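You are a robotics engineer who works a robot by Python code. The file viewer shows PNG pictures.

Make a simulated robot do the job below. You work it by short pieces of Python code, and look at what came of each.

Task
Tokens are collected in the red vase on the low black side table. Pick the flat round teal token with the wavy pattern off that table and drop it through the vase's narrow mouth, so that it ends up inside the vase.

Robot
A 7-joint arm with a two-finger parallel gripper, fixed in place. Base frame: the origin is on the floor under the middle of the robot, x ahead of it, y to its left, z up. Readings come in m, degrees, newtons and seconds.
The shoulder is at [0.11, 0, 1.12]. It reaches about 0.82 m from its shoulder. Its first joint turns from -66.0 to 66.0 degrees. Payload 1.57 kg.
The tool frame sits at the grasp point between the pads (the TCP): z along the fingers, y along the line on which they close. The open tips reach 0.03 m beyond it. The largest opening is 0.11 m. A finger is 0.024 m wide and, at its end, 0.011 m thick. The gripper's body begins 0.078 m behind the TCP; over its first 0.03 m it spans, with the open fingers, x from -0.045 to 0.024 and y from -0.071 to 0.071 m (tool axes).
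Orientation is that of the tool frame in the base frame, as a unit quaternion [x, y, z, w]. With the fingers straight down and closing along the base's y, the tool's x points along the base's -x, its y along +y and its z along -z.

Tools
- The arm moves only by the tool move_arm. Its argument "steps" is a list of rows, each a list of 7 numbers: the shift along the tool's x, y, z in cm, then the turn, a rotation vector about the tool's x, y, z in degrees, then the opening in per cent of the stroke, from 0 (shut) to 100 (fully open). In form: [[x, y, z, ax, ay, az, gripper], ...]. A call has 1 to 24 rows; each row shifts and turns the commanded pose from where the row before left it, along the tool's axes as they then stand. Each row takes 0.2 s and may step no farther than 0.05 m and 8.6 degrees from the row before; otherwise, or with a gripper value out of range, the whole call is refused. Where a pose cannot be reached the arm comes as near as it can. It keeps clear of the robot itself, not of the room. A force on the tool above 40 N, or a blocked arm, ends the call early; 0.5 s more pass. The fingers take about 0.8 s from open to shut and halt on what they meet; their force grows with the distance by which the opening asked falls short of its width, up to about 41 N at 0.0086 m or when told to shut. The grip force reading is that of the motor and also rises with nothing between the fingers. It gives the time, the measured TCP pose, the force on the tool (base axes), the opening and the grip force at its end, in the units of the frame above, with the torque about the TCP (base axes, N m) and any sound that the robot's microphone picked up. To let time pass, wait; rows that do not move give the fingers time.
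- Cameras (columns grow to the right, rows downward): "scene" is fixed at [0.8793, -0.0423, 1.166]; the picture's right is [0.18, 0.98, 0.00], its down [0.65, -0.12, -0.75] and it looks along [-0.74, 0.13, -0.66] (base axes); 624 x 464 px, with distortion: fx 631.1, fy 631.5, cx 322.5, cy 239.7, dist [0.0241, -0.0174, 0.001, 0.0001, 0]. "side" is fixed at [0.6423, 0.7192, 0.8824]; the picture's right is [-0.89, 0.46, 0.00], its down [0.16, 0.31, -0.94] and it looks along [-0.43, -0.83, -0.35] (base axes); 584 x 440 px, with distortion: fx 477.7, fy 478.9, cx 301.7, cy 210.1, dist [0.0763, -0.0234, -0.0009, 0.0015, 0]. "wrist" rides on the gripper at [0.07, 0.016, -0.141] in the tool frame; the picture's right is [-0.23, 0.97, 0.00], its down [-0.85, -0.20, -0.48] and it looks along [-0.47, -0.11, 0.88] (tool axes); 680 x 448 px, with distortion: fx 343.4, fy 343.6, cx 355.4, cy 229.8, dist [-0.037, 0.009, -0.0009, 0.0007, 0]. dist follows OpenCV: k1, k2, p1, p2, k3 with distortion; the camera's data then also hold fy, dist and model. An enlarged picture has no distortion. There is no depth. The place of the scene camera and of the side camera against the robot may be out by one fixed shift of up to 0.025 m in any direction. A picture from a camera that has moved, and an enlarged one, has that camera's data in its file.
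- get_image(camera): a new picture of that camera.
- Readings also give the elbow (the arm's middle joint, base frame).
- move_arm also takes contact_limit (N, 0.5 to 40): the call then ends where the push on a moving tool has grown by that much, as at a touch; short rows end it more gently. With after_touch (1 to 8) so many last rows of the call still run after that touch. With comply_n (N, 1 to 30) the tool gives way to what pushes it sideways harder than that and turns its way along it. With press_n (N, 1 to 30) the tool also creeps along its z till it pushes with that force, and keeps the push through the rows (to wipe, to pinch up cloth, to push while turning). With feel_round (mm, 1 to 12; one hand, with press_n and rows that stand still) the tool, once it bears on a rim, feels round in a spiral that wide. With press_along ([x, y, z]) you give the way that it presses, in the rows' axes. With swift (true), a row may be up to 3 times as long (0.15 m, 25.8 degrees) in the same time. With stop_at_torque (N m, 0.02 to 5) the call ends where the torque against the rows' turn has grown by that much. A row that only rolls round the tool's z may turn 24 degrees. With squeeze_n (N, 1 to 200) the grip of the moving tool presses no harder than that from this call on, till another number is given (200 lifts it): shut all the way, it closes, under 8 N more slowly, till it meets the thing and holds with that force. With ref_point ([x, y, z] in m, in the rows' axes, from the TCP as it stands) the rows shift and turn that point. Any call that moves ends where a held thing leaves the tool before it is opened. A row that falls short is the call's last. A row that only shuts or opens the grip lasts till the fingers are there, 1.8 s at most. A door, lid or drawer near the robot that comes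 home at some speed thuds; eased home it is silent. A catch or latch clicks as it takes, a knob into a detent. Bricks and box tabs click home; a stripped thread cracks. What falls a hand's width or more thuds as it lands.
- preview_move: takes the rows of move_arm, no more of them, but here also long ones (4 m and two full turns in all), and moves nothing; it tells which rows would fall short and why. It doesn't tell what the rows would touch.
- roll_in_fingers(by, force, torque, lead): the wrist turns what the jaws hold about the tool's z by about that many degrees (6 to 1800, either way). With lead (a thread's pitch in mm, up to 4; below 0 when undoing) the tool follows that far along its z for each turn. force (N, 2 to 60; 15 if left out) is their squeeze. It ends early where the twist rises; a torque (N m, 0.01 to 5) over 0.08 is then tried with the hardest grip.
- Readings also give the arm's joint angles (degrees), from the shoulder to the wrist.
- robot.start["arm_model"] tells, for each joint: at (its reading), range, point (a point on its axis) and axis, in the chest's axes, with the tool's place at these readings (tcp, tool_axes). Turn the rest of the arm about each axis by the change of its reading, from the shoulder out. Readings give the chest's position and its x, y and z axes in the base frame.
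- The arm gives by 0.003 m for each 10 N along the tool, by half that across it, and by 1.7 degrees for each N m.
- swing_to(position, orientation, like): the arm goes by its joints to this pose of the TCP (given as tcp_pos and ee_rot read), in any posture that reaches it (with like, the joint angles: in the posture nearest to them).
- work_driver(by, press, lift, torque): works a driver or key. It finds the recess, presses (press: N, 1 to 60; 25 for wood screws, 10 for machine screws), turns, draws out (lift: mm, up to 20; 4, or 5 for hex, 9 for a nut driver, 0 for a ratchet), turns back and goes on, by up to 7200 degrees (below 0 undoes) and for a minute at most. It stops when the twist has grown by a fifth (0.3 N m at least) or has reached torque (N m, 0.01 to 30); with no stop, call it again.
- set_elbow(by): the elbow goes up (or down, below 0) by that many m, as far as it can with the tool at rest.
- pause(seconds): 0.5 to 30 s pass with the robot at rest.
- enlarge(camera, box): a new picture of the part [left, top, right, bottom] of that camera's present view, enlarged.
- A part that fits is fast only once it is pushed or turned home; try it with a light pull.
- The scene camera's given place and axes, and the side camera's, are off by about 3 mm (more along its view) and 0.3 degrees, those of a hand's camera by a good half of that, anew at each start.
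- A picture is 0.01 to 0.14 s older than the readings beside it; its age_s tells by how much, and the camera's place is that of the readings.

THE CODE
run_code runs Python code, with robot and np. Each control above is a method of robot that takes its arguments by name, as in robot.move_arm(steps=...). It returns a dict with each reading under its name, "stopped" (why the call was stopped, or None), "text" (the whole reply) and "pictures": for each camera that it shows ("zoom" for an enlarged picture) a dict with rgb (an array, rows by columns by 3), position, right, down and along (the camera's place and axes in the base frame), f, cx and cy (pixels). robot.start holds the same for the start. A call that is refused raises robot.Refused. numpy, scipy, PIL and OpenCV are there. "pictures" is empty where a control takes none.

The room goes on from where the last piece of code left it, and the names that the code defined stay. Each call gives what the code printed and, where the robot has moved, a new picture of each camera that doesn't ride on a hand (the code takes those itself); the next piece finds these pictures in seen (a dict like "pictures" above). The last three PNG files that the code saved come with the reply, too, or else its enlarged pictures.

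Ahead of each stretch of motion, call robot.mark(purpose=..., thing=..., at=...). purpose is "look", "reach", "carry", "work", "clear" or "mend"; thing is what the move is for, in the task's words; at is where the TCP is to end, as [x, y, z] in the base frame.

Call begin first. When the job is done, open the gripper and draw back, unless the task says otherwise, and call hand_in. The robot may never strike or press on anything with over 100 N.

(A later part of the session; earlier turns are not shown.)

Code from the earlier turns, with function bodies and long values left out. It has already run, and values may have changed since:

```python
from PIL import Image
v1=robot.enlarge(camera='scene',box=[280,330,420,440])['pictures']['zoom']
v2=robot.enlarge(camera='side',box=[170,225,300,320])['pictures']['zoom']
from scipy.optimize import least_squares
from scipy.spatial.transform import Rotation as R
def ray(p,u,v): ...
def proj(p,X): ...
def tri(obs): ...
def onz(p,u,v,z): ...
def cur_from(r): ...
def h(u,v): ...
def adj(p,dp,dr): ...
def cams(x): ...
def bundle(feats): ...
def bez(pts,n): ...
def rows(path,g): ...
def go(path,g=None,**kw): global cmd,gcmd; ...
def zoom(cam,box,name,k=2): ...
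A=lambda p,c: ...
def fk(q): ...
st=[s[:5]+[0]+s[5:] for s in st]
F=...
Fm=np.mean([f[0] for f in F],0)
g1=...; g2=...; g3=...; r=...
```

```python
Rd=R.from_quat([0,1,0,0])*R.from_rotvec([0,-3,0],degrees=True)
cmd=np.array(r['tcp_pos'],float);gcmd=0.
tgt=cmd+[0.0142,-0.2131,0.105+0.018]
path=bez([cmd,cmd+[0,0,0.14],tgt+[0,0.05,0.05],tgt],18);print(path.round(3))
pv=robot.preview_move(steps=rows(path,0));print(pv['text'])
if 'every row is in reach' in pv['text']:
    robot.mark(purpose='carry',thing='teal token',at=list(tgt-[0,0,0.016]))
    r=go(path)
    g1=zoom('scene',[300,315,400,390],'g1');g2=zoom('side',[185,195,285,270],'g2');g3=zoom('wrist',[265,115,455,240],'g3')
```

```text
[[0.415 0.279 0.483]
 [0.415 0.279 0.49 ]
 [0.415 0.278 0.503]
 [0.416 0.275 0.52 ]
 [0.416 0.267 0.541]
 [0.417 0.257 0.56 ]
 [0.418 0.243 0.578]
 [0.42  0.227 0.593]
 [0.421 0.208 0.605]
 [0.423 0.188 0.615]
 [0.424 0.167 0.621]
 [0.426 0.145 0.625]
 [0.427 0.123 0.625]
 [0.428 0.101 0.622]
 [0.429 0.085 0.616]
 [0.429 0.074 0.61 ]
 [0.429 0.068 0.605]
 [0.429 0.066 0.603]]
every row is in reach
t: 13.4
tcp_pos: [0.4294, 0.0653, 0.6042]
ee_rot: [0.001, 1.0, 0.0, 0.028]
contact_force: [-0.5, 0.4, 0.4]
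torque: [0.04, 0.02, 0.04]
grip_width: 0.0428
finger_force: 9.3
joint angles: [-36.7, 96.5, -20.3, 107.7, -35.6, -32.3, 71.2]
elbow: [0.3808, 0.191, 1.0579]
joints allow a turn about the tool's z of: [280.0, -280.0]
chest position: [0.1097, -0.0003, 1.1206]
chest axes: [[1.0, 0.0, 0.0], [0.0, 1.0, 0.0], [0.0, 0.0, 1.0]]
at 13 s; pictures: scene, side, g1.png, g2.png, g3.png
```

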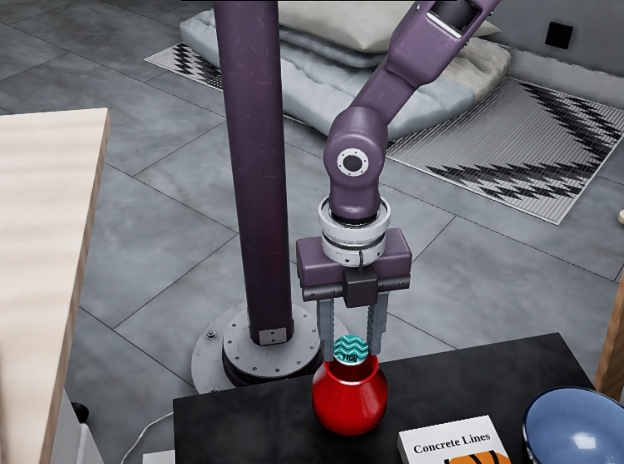

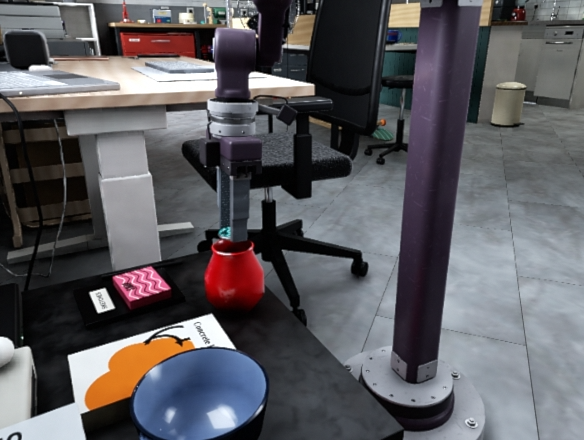

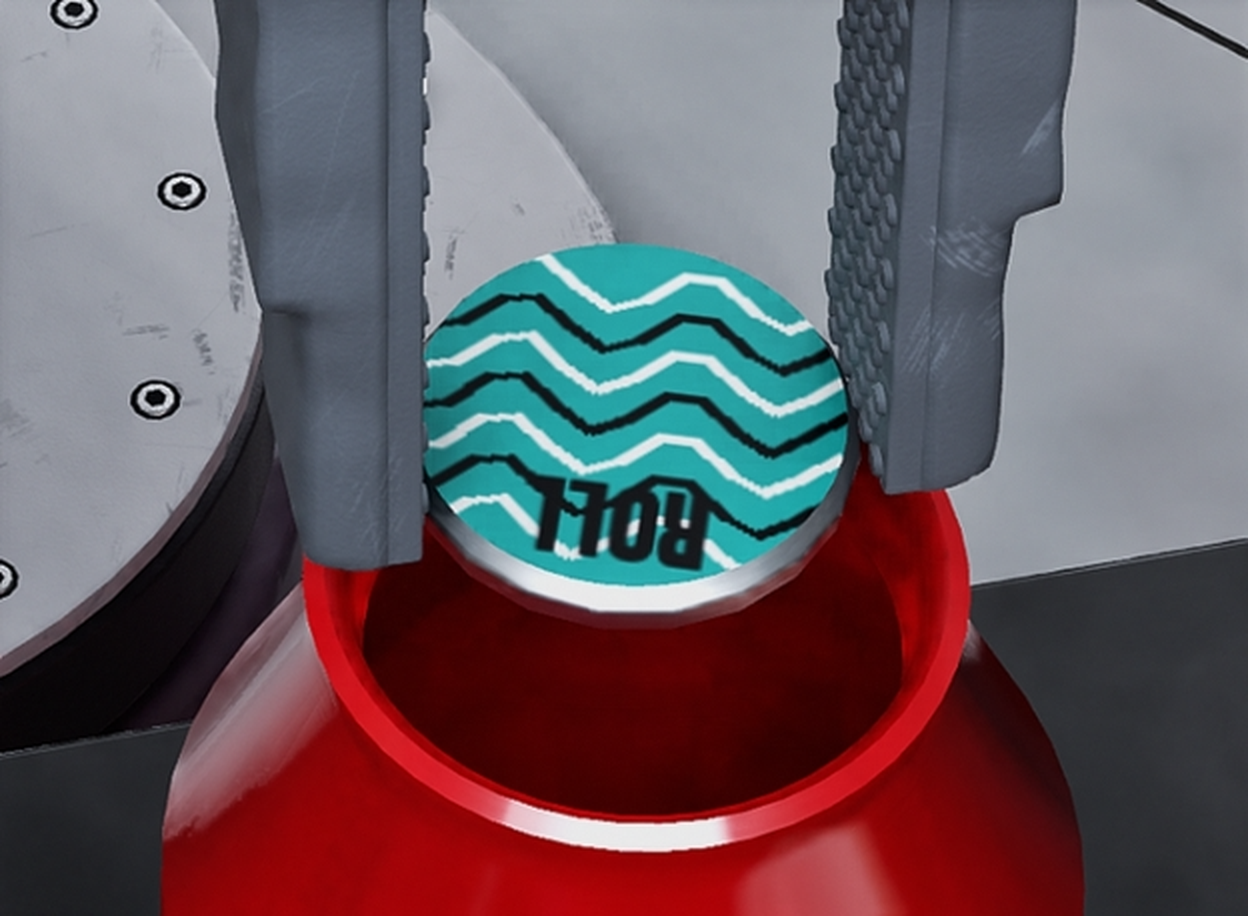

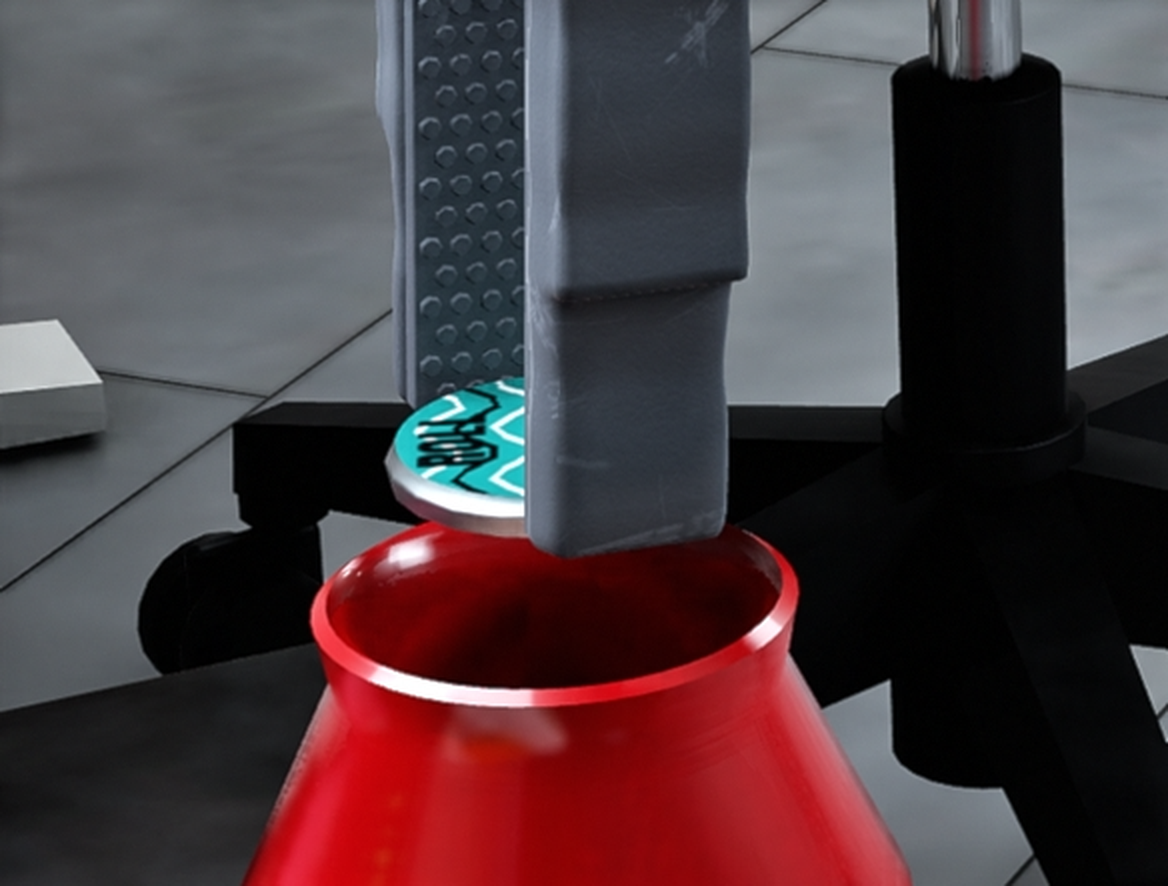

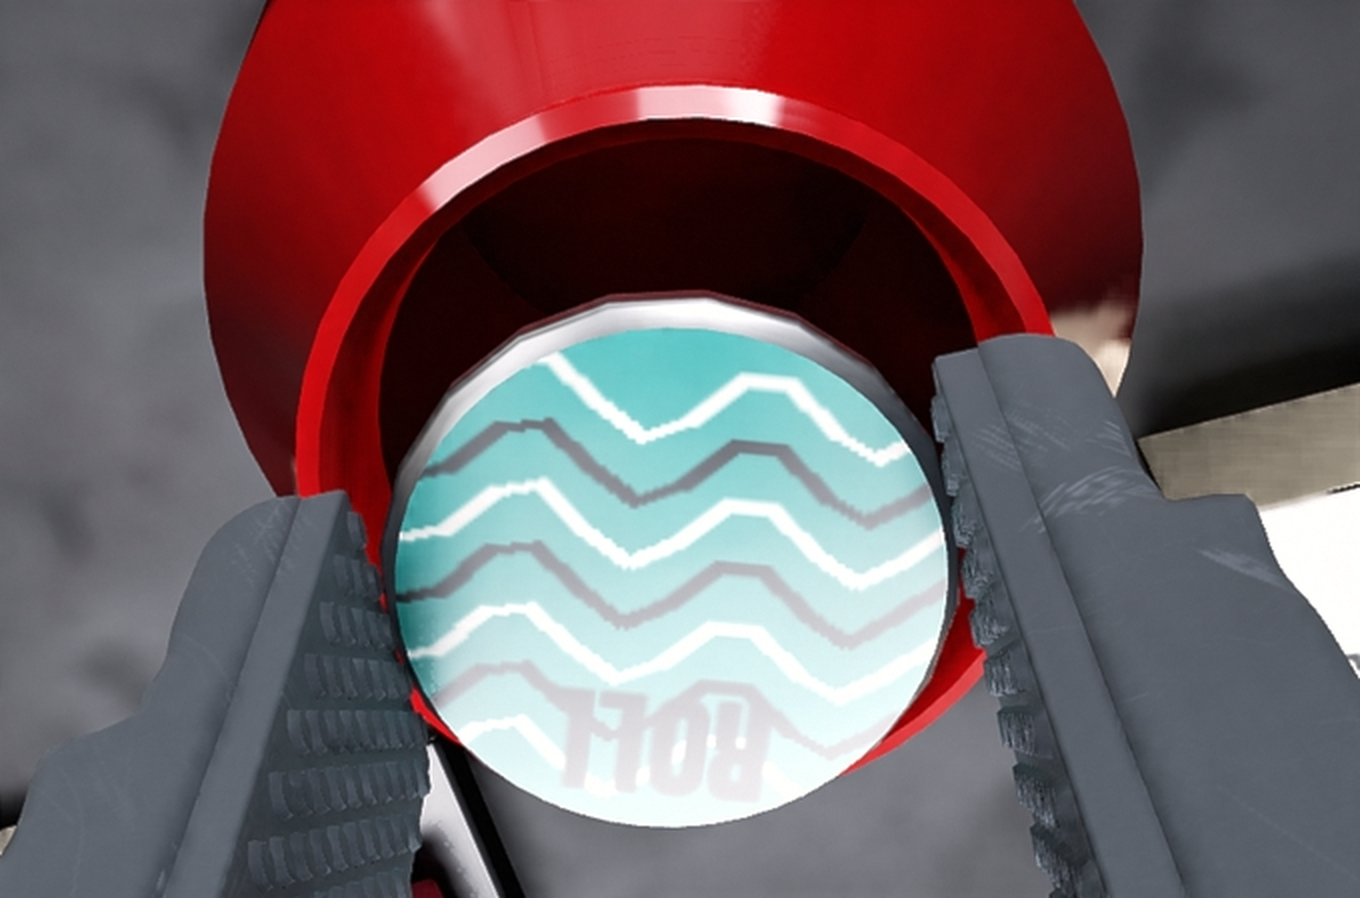

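```python
def fitc(obs,x0):
    def res(x):
        return np.array([np.linalg.norm(onz(p,*uv,x[2])[:2]-x[:2])-x[3] for p,pts in obs for uv in pts])*1000
    s=least_squares(res,x0,x_scale=.001);print(s.x.round(4),s.fun.round(1));return s.x
H=lambda L:[h(*a) for a in L]
a1,a2,a3=A(g1,'scene'),A(g2,'side'),A(g3,'wrist')
rim=[(a1,H([(303,585),(970,590),(640,853),(945,492)])),(A(v1,'scene'),[(316,46),(203,137),(430,137)]),(a2,H([(311,617),(799,592),(530,707),(425,525),(727,524)])),(A(v2,'side'),[(290,63)]),(a3,H([(690,85),(296,470),(1053,335),(845,774),(415,712)]))]
tok=[(a1,H([(635,243),(849,410),(635,586),(424,420)])),(a2,H([(393,447),(524,377),(524,498)])),(a3,H([(672,328),(395,578),(949,578),(672,828)]))]
cr=fitc(rim,[.43,.069,.556,.032]);ct=fitc(tok,[.43,.069,.58,.02]);print(cr[:3]-ct[:3])
cr2=fitc(rim[:4],[.43,.069,.556,.032]);ct2=fitc(tok[:2],[.43,.069,.58,.02]);print(cr2[:3]-ct2[:3])
print(tri([(a1,*h(600,390)),(a3,*h(630,565))]),tri([(a1,*h(885,494)),(a2,*h(527,538))]))
```

```text
[0.4311 0.0689 0.5566 0.032 ] [ 0.4 -0.1 -0.3  0.1  0.5  0.2 -0.  -0.   0.2  0.5 -0.4 -0.6  0.8 -0.5
 -0.4 -0.4  0.2 -0.1]
[0.4298 0.0682 0.5799 0.0205] [ 0.9 -0.1 -0.5 -0.4  0.5 -0.3  0.4 -0.5  0.3 -0.6  0.3]
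[ 0.00128447  0.00071511 -0.02334877]
[0.4308 0.0688 0.5565 0.0321] [ 0.2 -0.  -0.3  0.1  0.3 -0.  -0.   0.  -0.1  0.3 -0.3 -0.8  0.8]
[0.4295 0.0685 0.5799 0.0206] [ 0.4 -0.5 -0.3 -0.3  0.7 -0.1  0.1]
[ 0.00135296  0.00035145 -0.02345323]
(array([0.42675216, 0.06533066, 0.58087848]), [0.0001, 0.0001]) (array([0.4410155 , 0.09007352, 0.57647821]), [0.0006, 0.0006])
at 13 s; pictures: none, as the robot has not moved
```

```python
tgt=cmd+[0.0013,0.0005,-0.0165]
robot.mark(purpose='carry',thing='teal token',at=list(tgt))
r=go(bez([cmd,tgt],5),contact_limit=3)
g1=zoom('scene',[300,315,400,390],'g1');g2=zoom('side',[185,195,285,270],'g2');g3=zoom('wrist',[265,125,455,250],'g3')
```

```text
t: 14.8
tcp_pos: [0.4298, 0.0669, 0.587]
ee_rot: [0.001, 1.0, -0.001, 0.028]
contact_force: [-0.1, 1.2, 0.0]
torque: [0.01, -0.01, 0.01]
grip_width: 0.0428
finger_force: 10.6
joint angles: [-36.3, 99.0, -19.6, 104.1, -35.1, -31.0, 71.6]
elbow: [0.3785, 0.1829, 1.0429]
joints allow a turn about the tool's z of: [280.0, -280.0]
chest position: [0.1097, -0.0003, 1.1206]
chest axes: [[1.0, 0.0, 0.0], [0.0, 1.0, 0.0], [0.0, 0.0, 1.0]]
at 15 s; pictures: scene, side, g1.png, g2.png, g3.png
```

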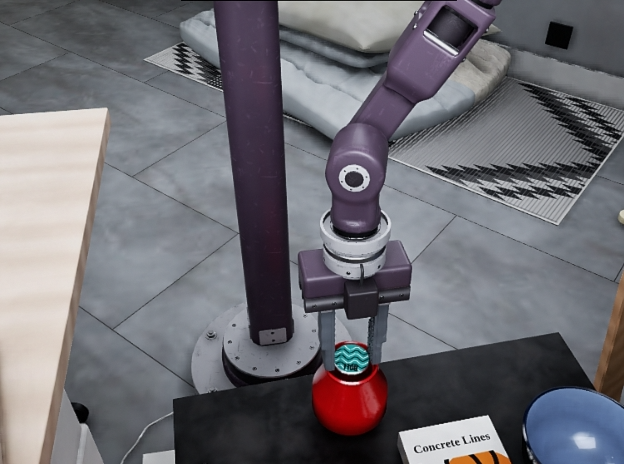

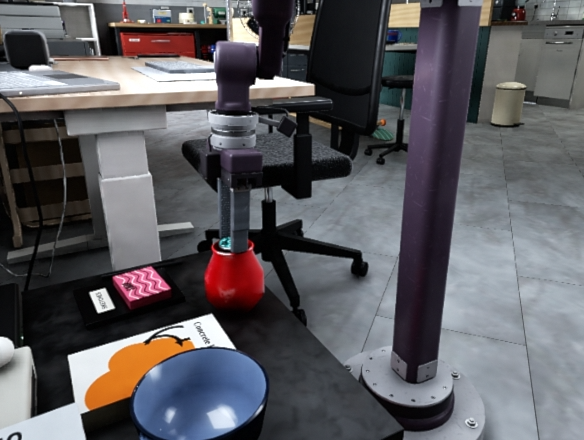

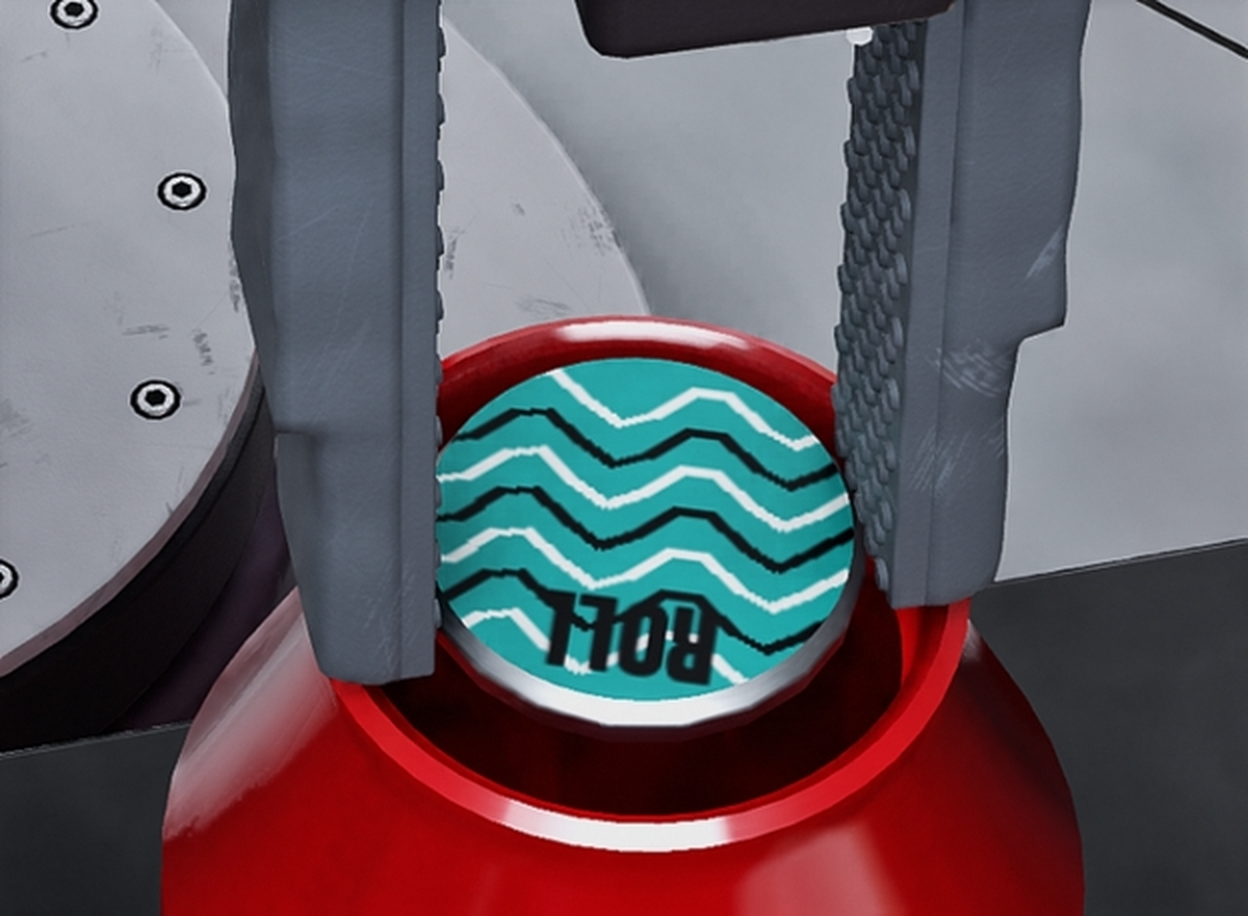

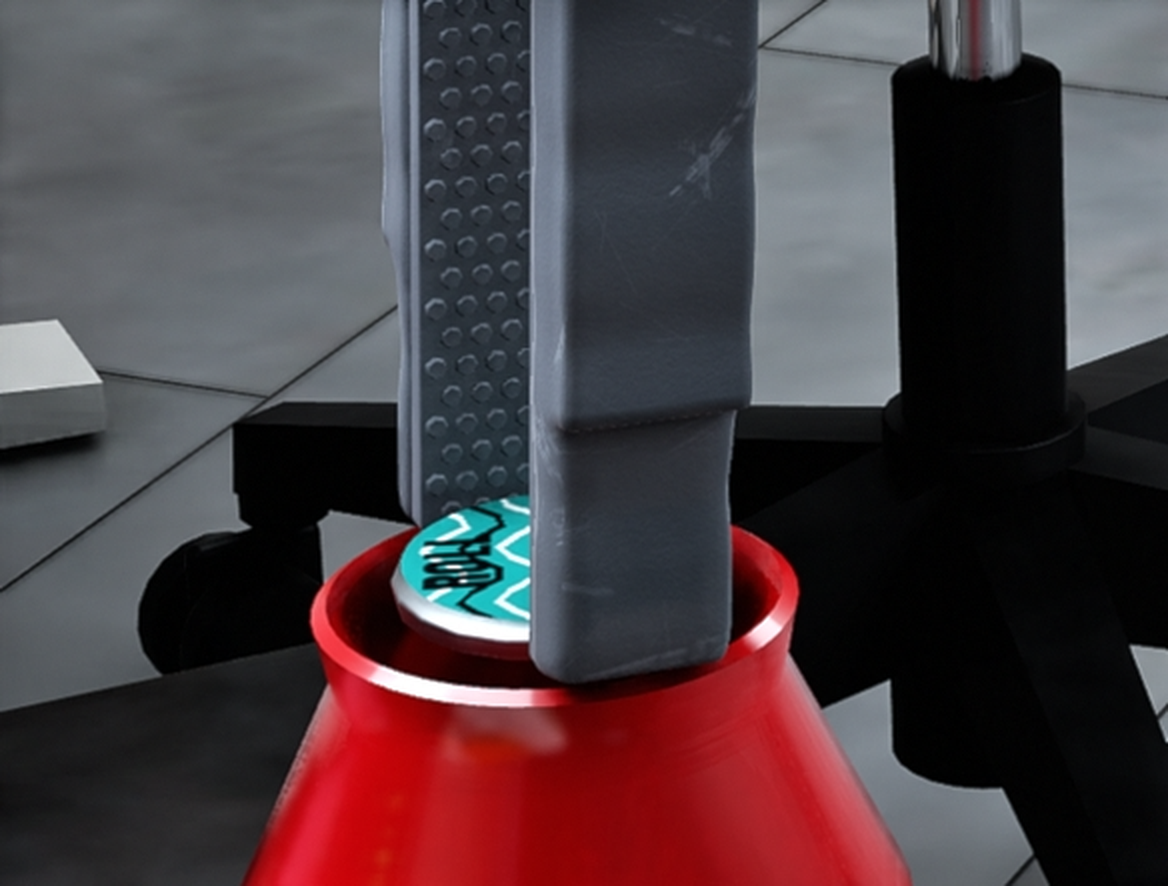

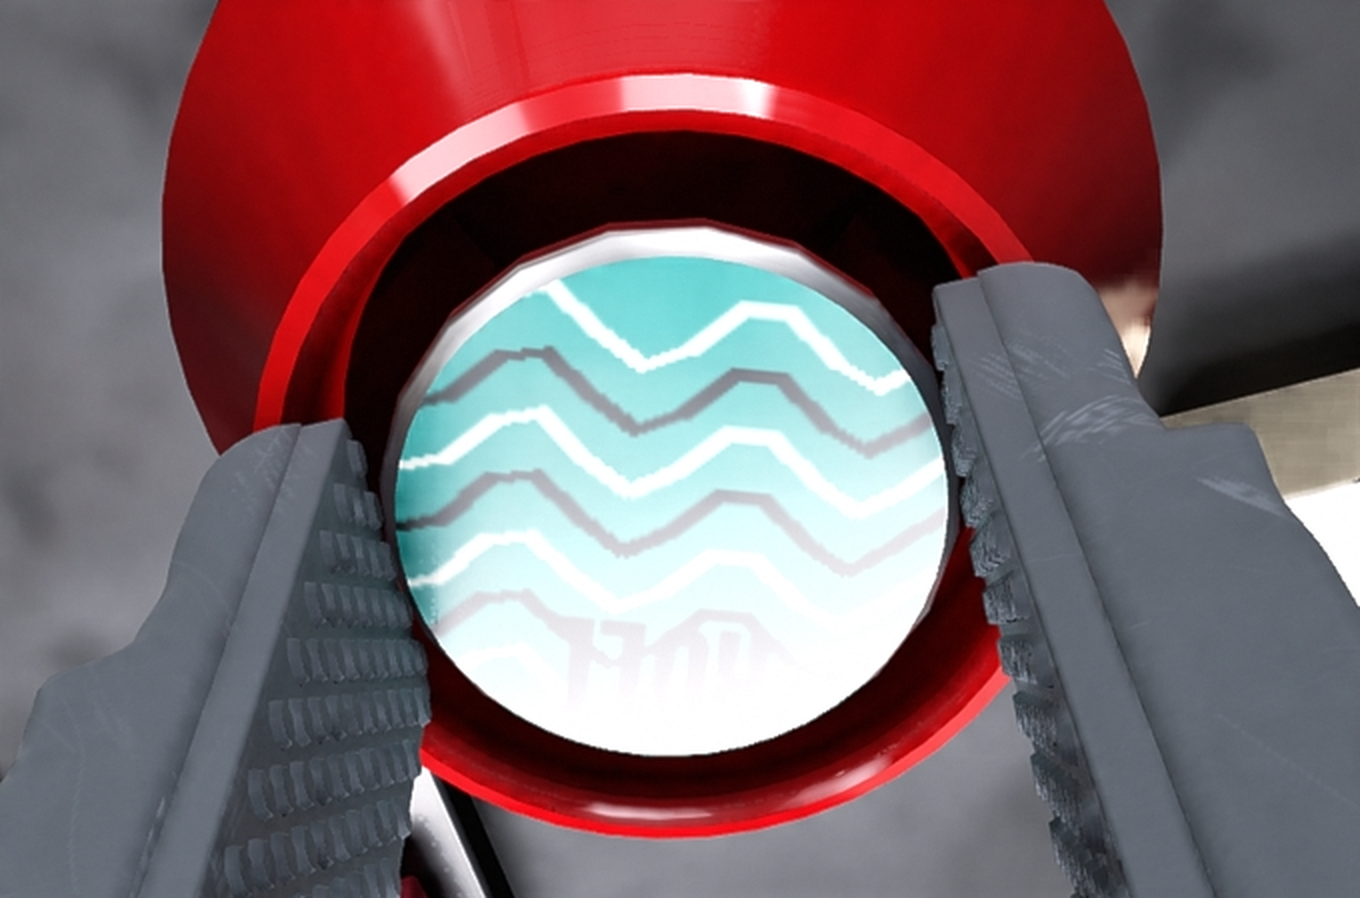

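```python
robot.mark(purpose='clear',thing='teal token',at=[0.498,0.053,0.67])
r=robot.move_arm(steps=[[0,0,0,0,0,0,52]]);gcmd=52.;print(r['text'])
g3=zoom('wrist',[265,125,455,250],'g3',1)
```

```text
t: 15.5
tcp_pos: [0.4298, 0.0668, 0.587]
ee_rot: [0.001, 1.0, -0.001, 0.028]
contact_force: [0.0, -0.7, 0.2]
mean force: [0.03, -0.06, -0.08]
torque: [0.01, -0.03, 0.04]
grip_width: 0.0575
finger_force: 0.0
joint angles: [-36.3, 99.0, -19.6, 104.1, -35.1, -31.0, 71.5]
elbow: [0.3785, 0.1829, 1.0429]
joints allow a turn about the tool's z of: [280.0, -280.0]
chest position: [0.1097, -0.0003, 1.1206]
chest axes: [[1.0, 0.0, 0.0], [0.0, 1.0, 0.0], [0.0, 0.0, 1.0]]
heard: thud
at 16 s; pictures: scene, side, g3.png
```

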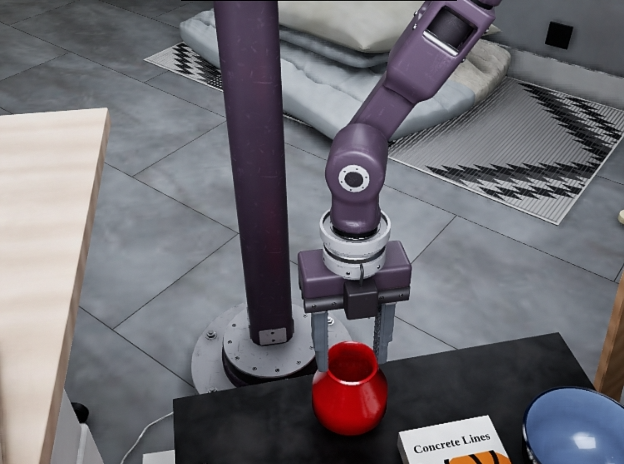

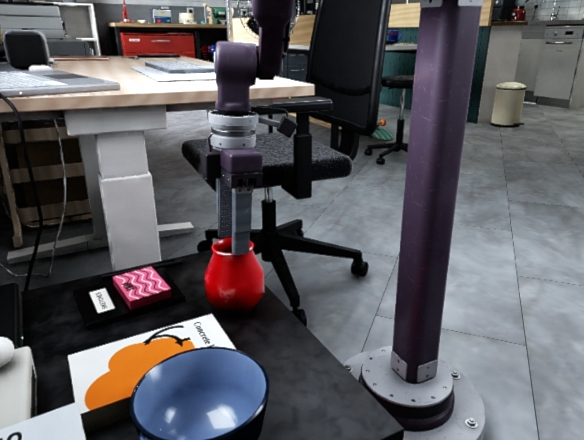

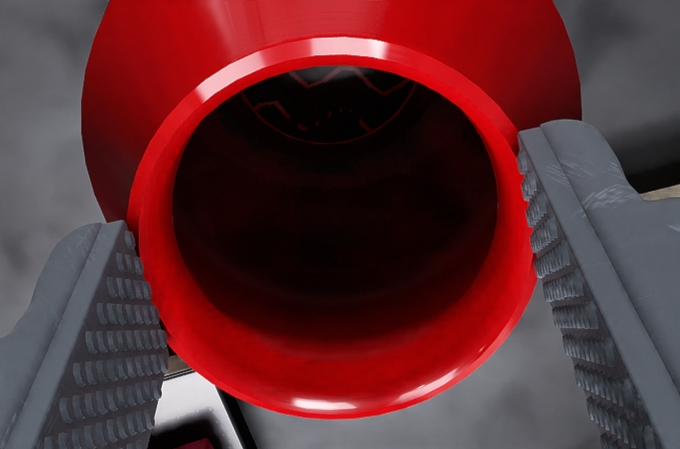

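```python
tgt=cmd+[0,0,0.13]
robot.mark(purpose='clear',thing='red vase',at=list(tgt))
r=go(bez([cmd,tgt],7),100)
wv=robot.get_image(camera='wrist')['pictures']['wrist'];u,v=proj(wv,cr[:3])[0]
g3=zoom('wrist',[int(u-75),int(v-50),int(u+75),int(v+50)],'g3',1)
Image.fromarray((255*(g3['rgb']/255.)**.5).astype(np.uint8)).save('g3.png')
```

```text
t: 17.5
tcp_pos: [0.4293, 0.0671, 0.7171]
ee_rot: [0.001, 1.0, 0.001, 0.027]
contact_force: [-0.2, 0.3, 0.3]
torque: [0.0, -0.01, 0.02]
grip_width: 0.1099
finger_force: 0.0
joint angles: [-36.5, 76.9, -22.2, 125.8, -41.2, -31.4, 69.1]
elbow: [0.384, 0.1884, 1.1699]
joints allow a turn about the tool's z of: [250.0, -280.0]
chest position: [0.1097, -0.0003, 1.1206]
chest axes: [[1.0, 0.0, 0.0], [0.0, 1.0, 0.0], [0.0, 0.0, 1.0]]
at 17 s; pictures: scene, side, g3.png
```

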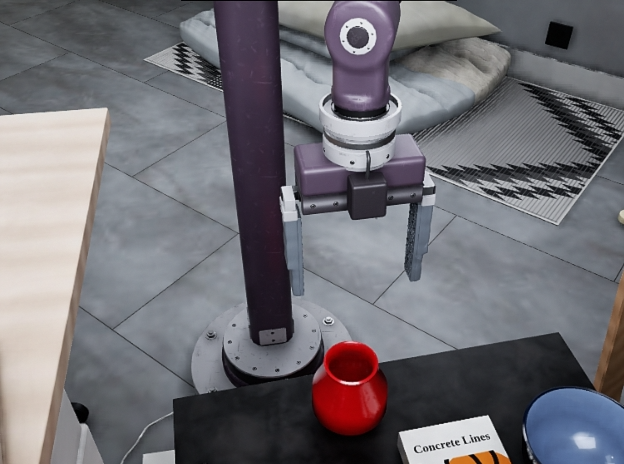

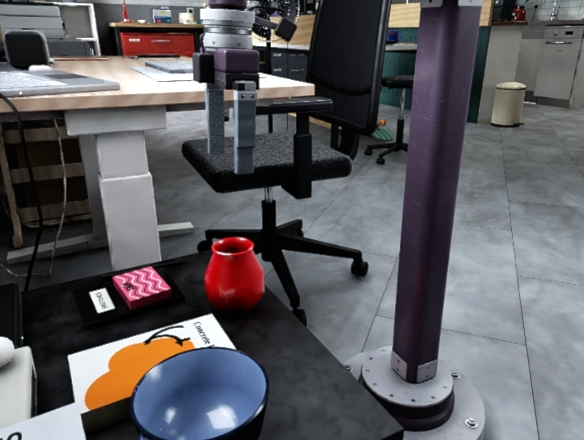

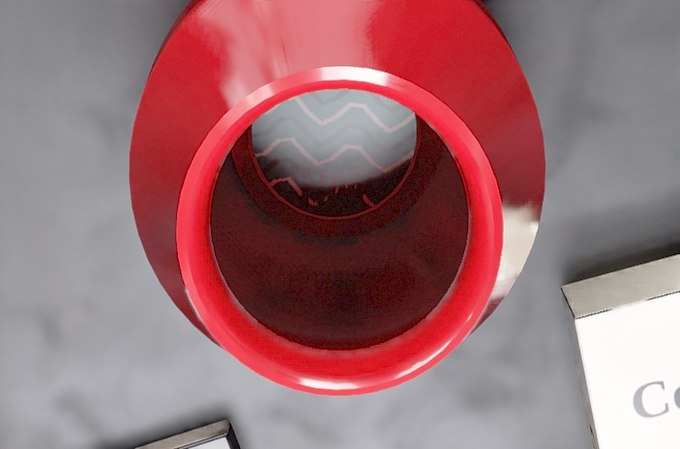

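Request:
hand_in()

```text
Handed in.
```

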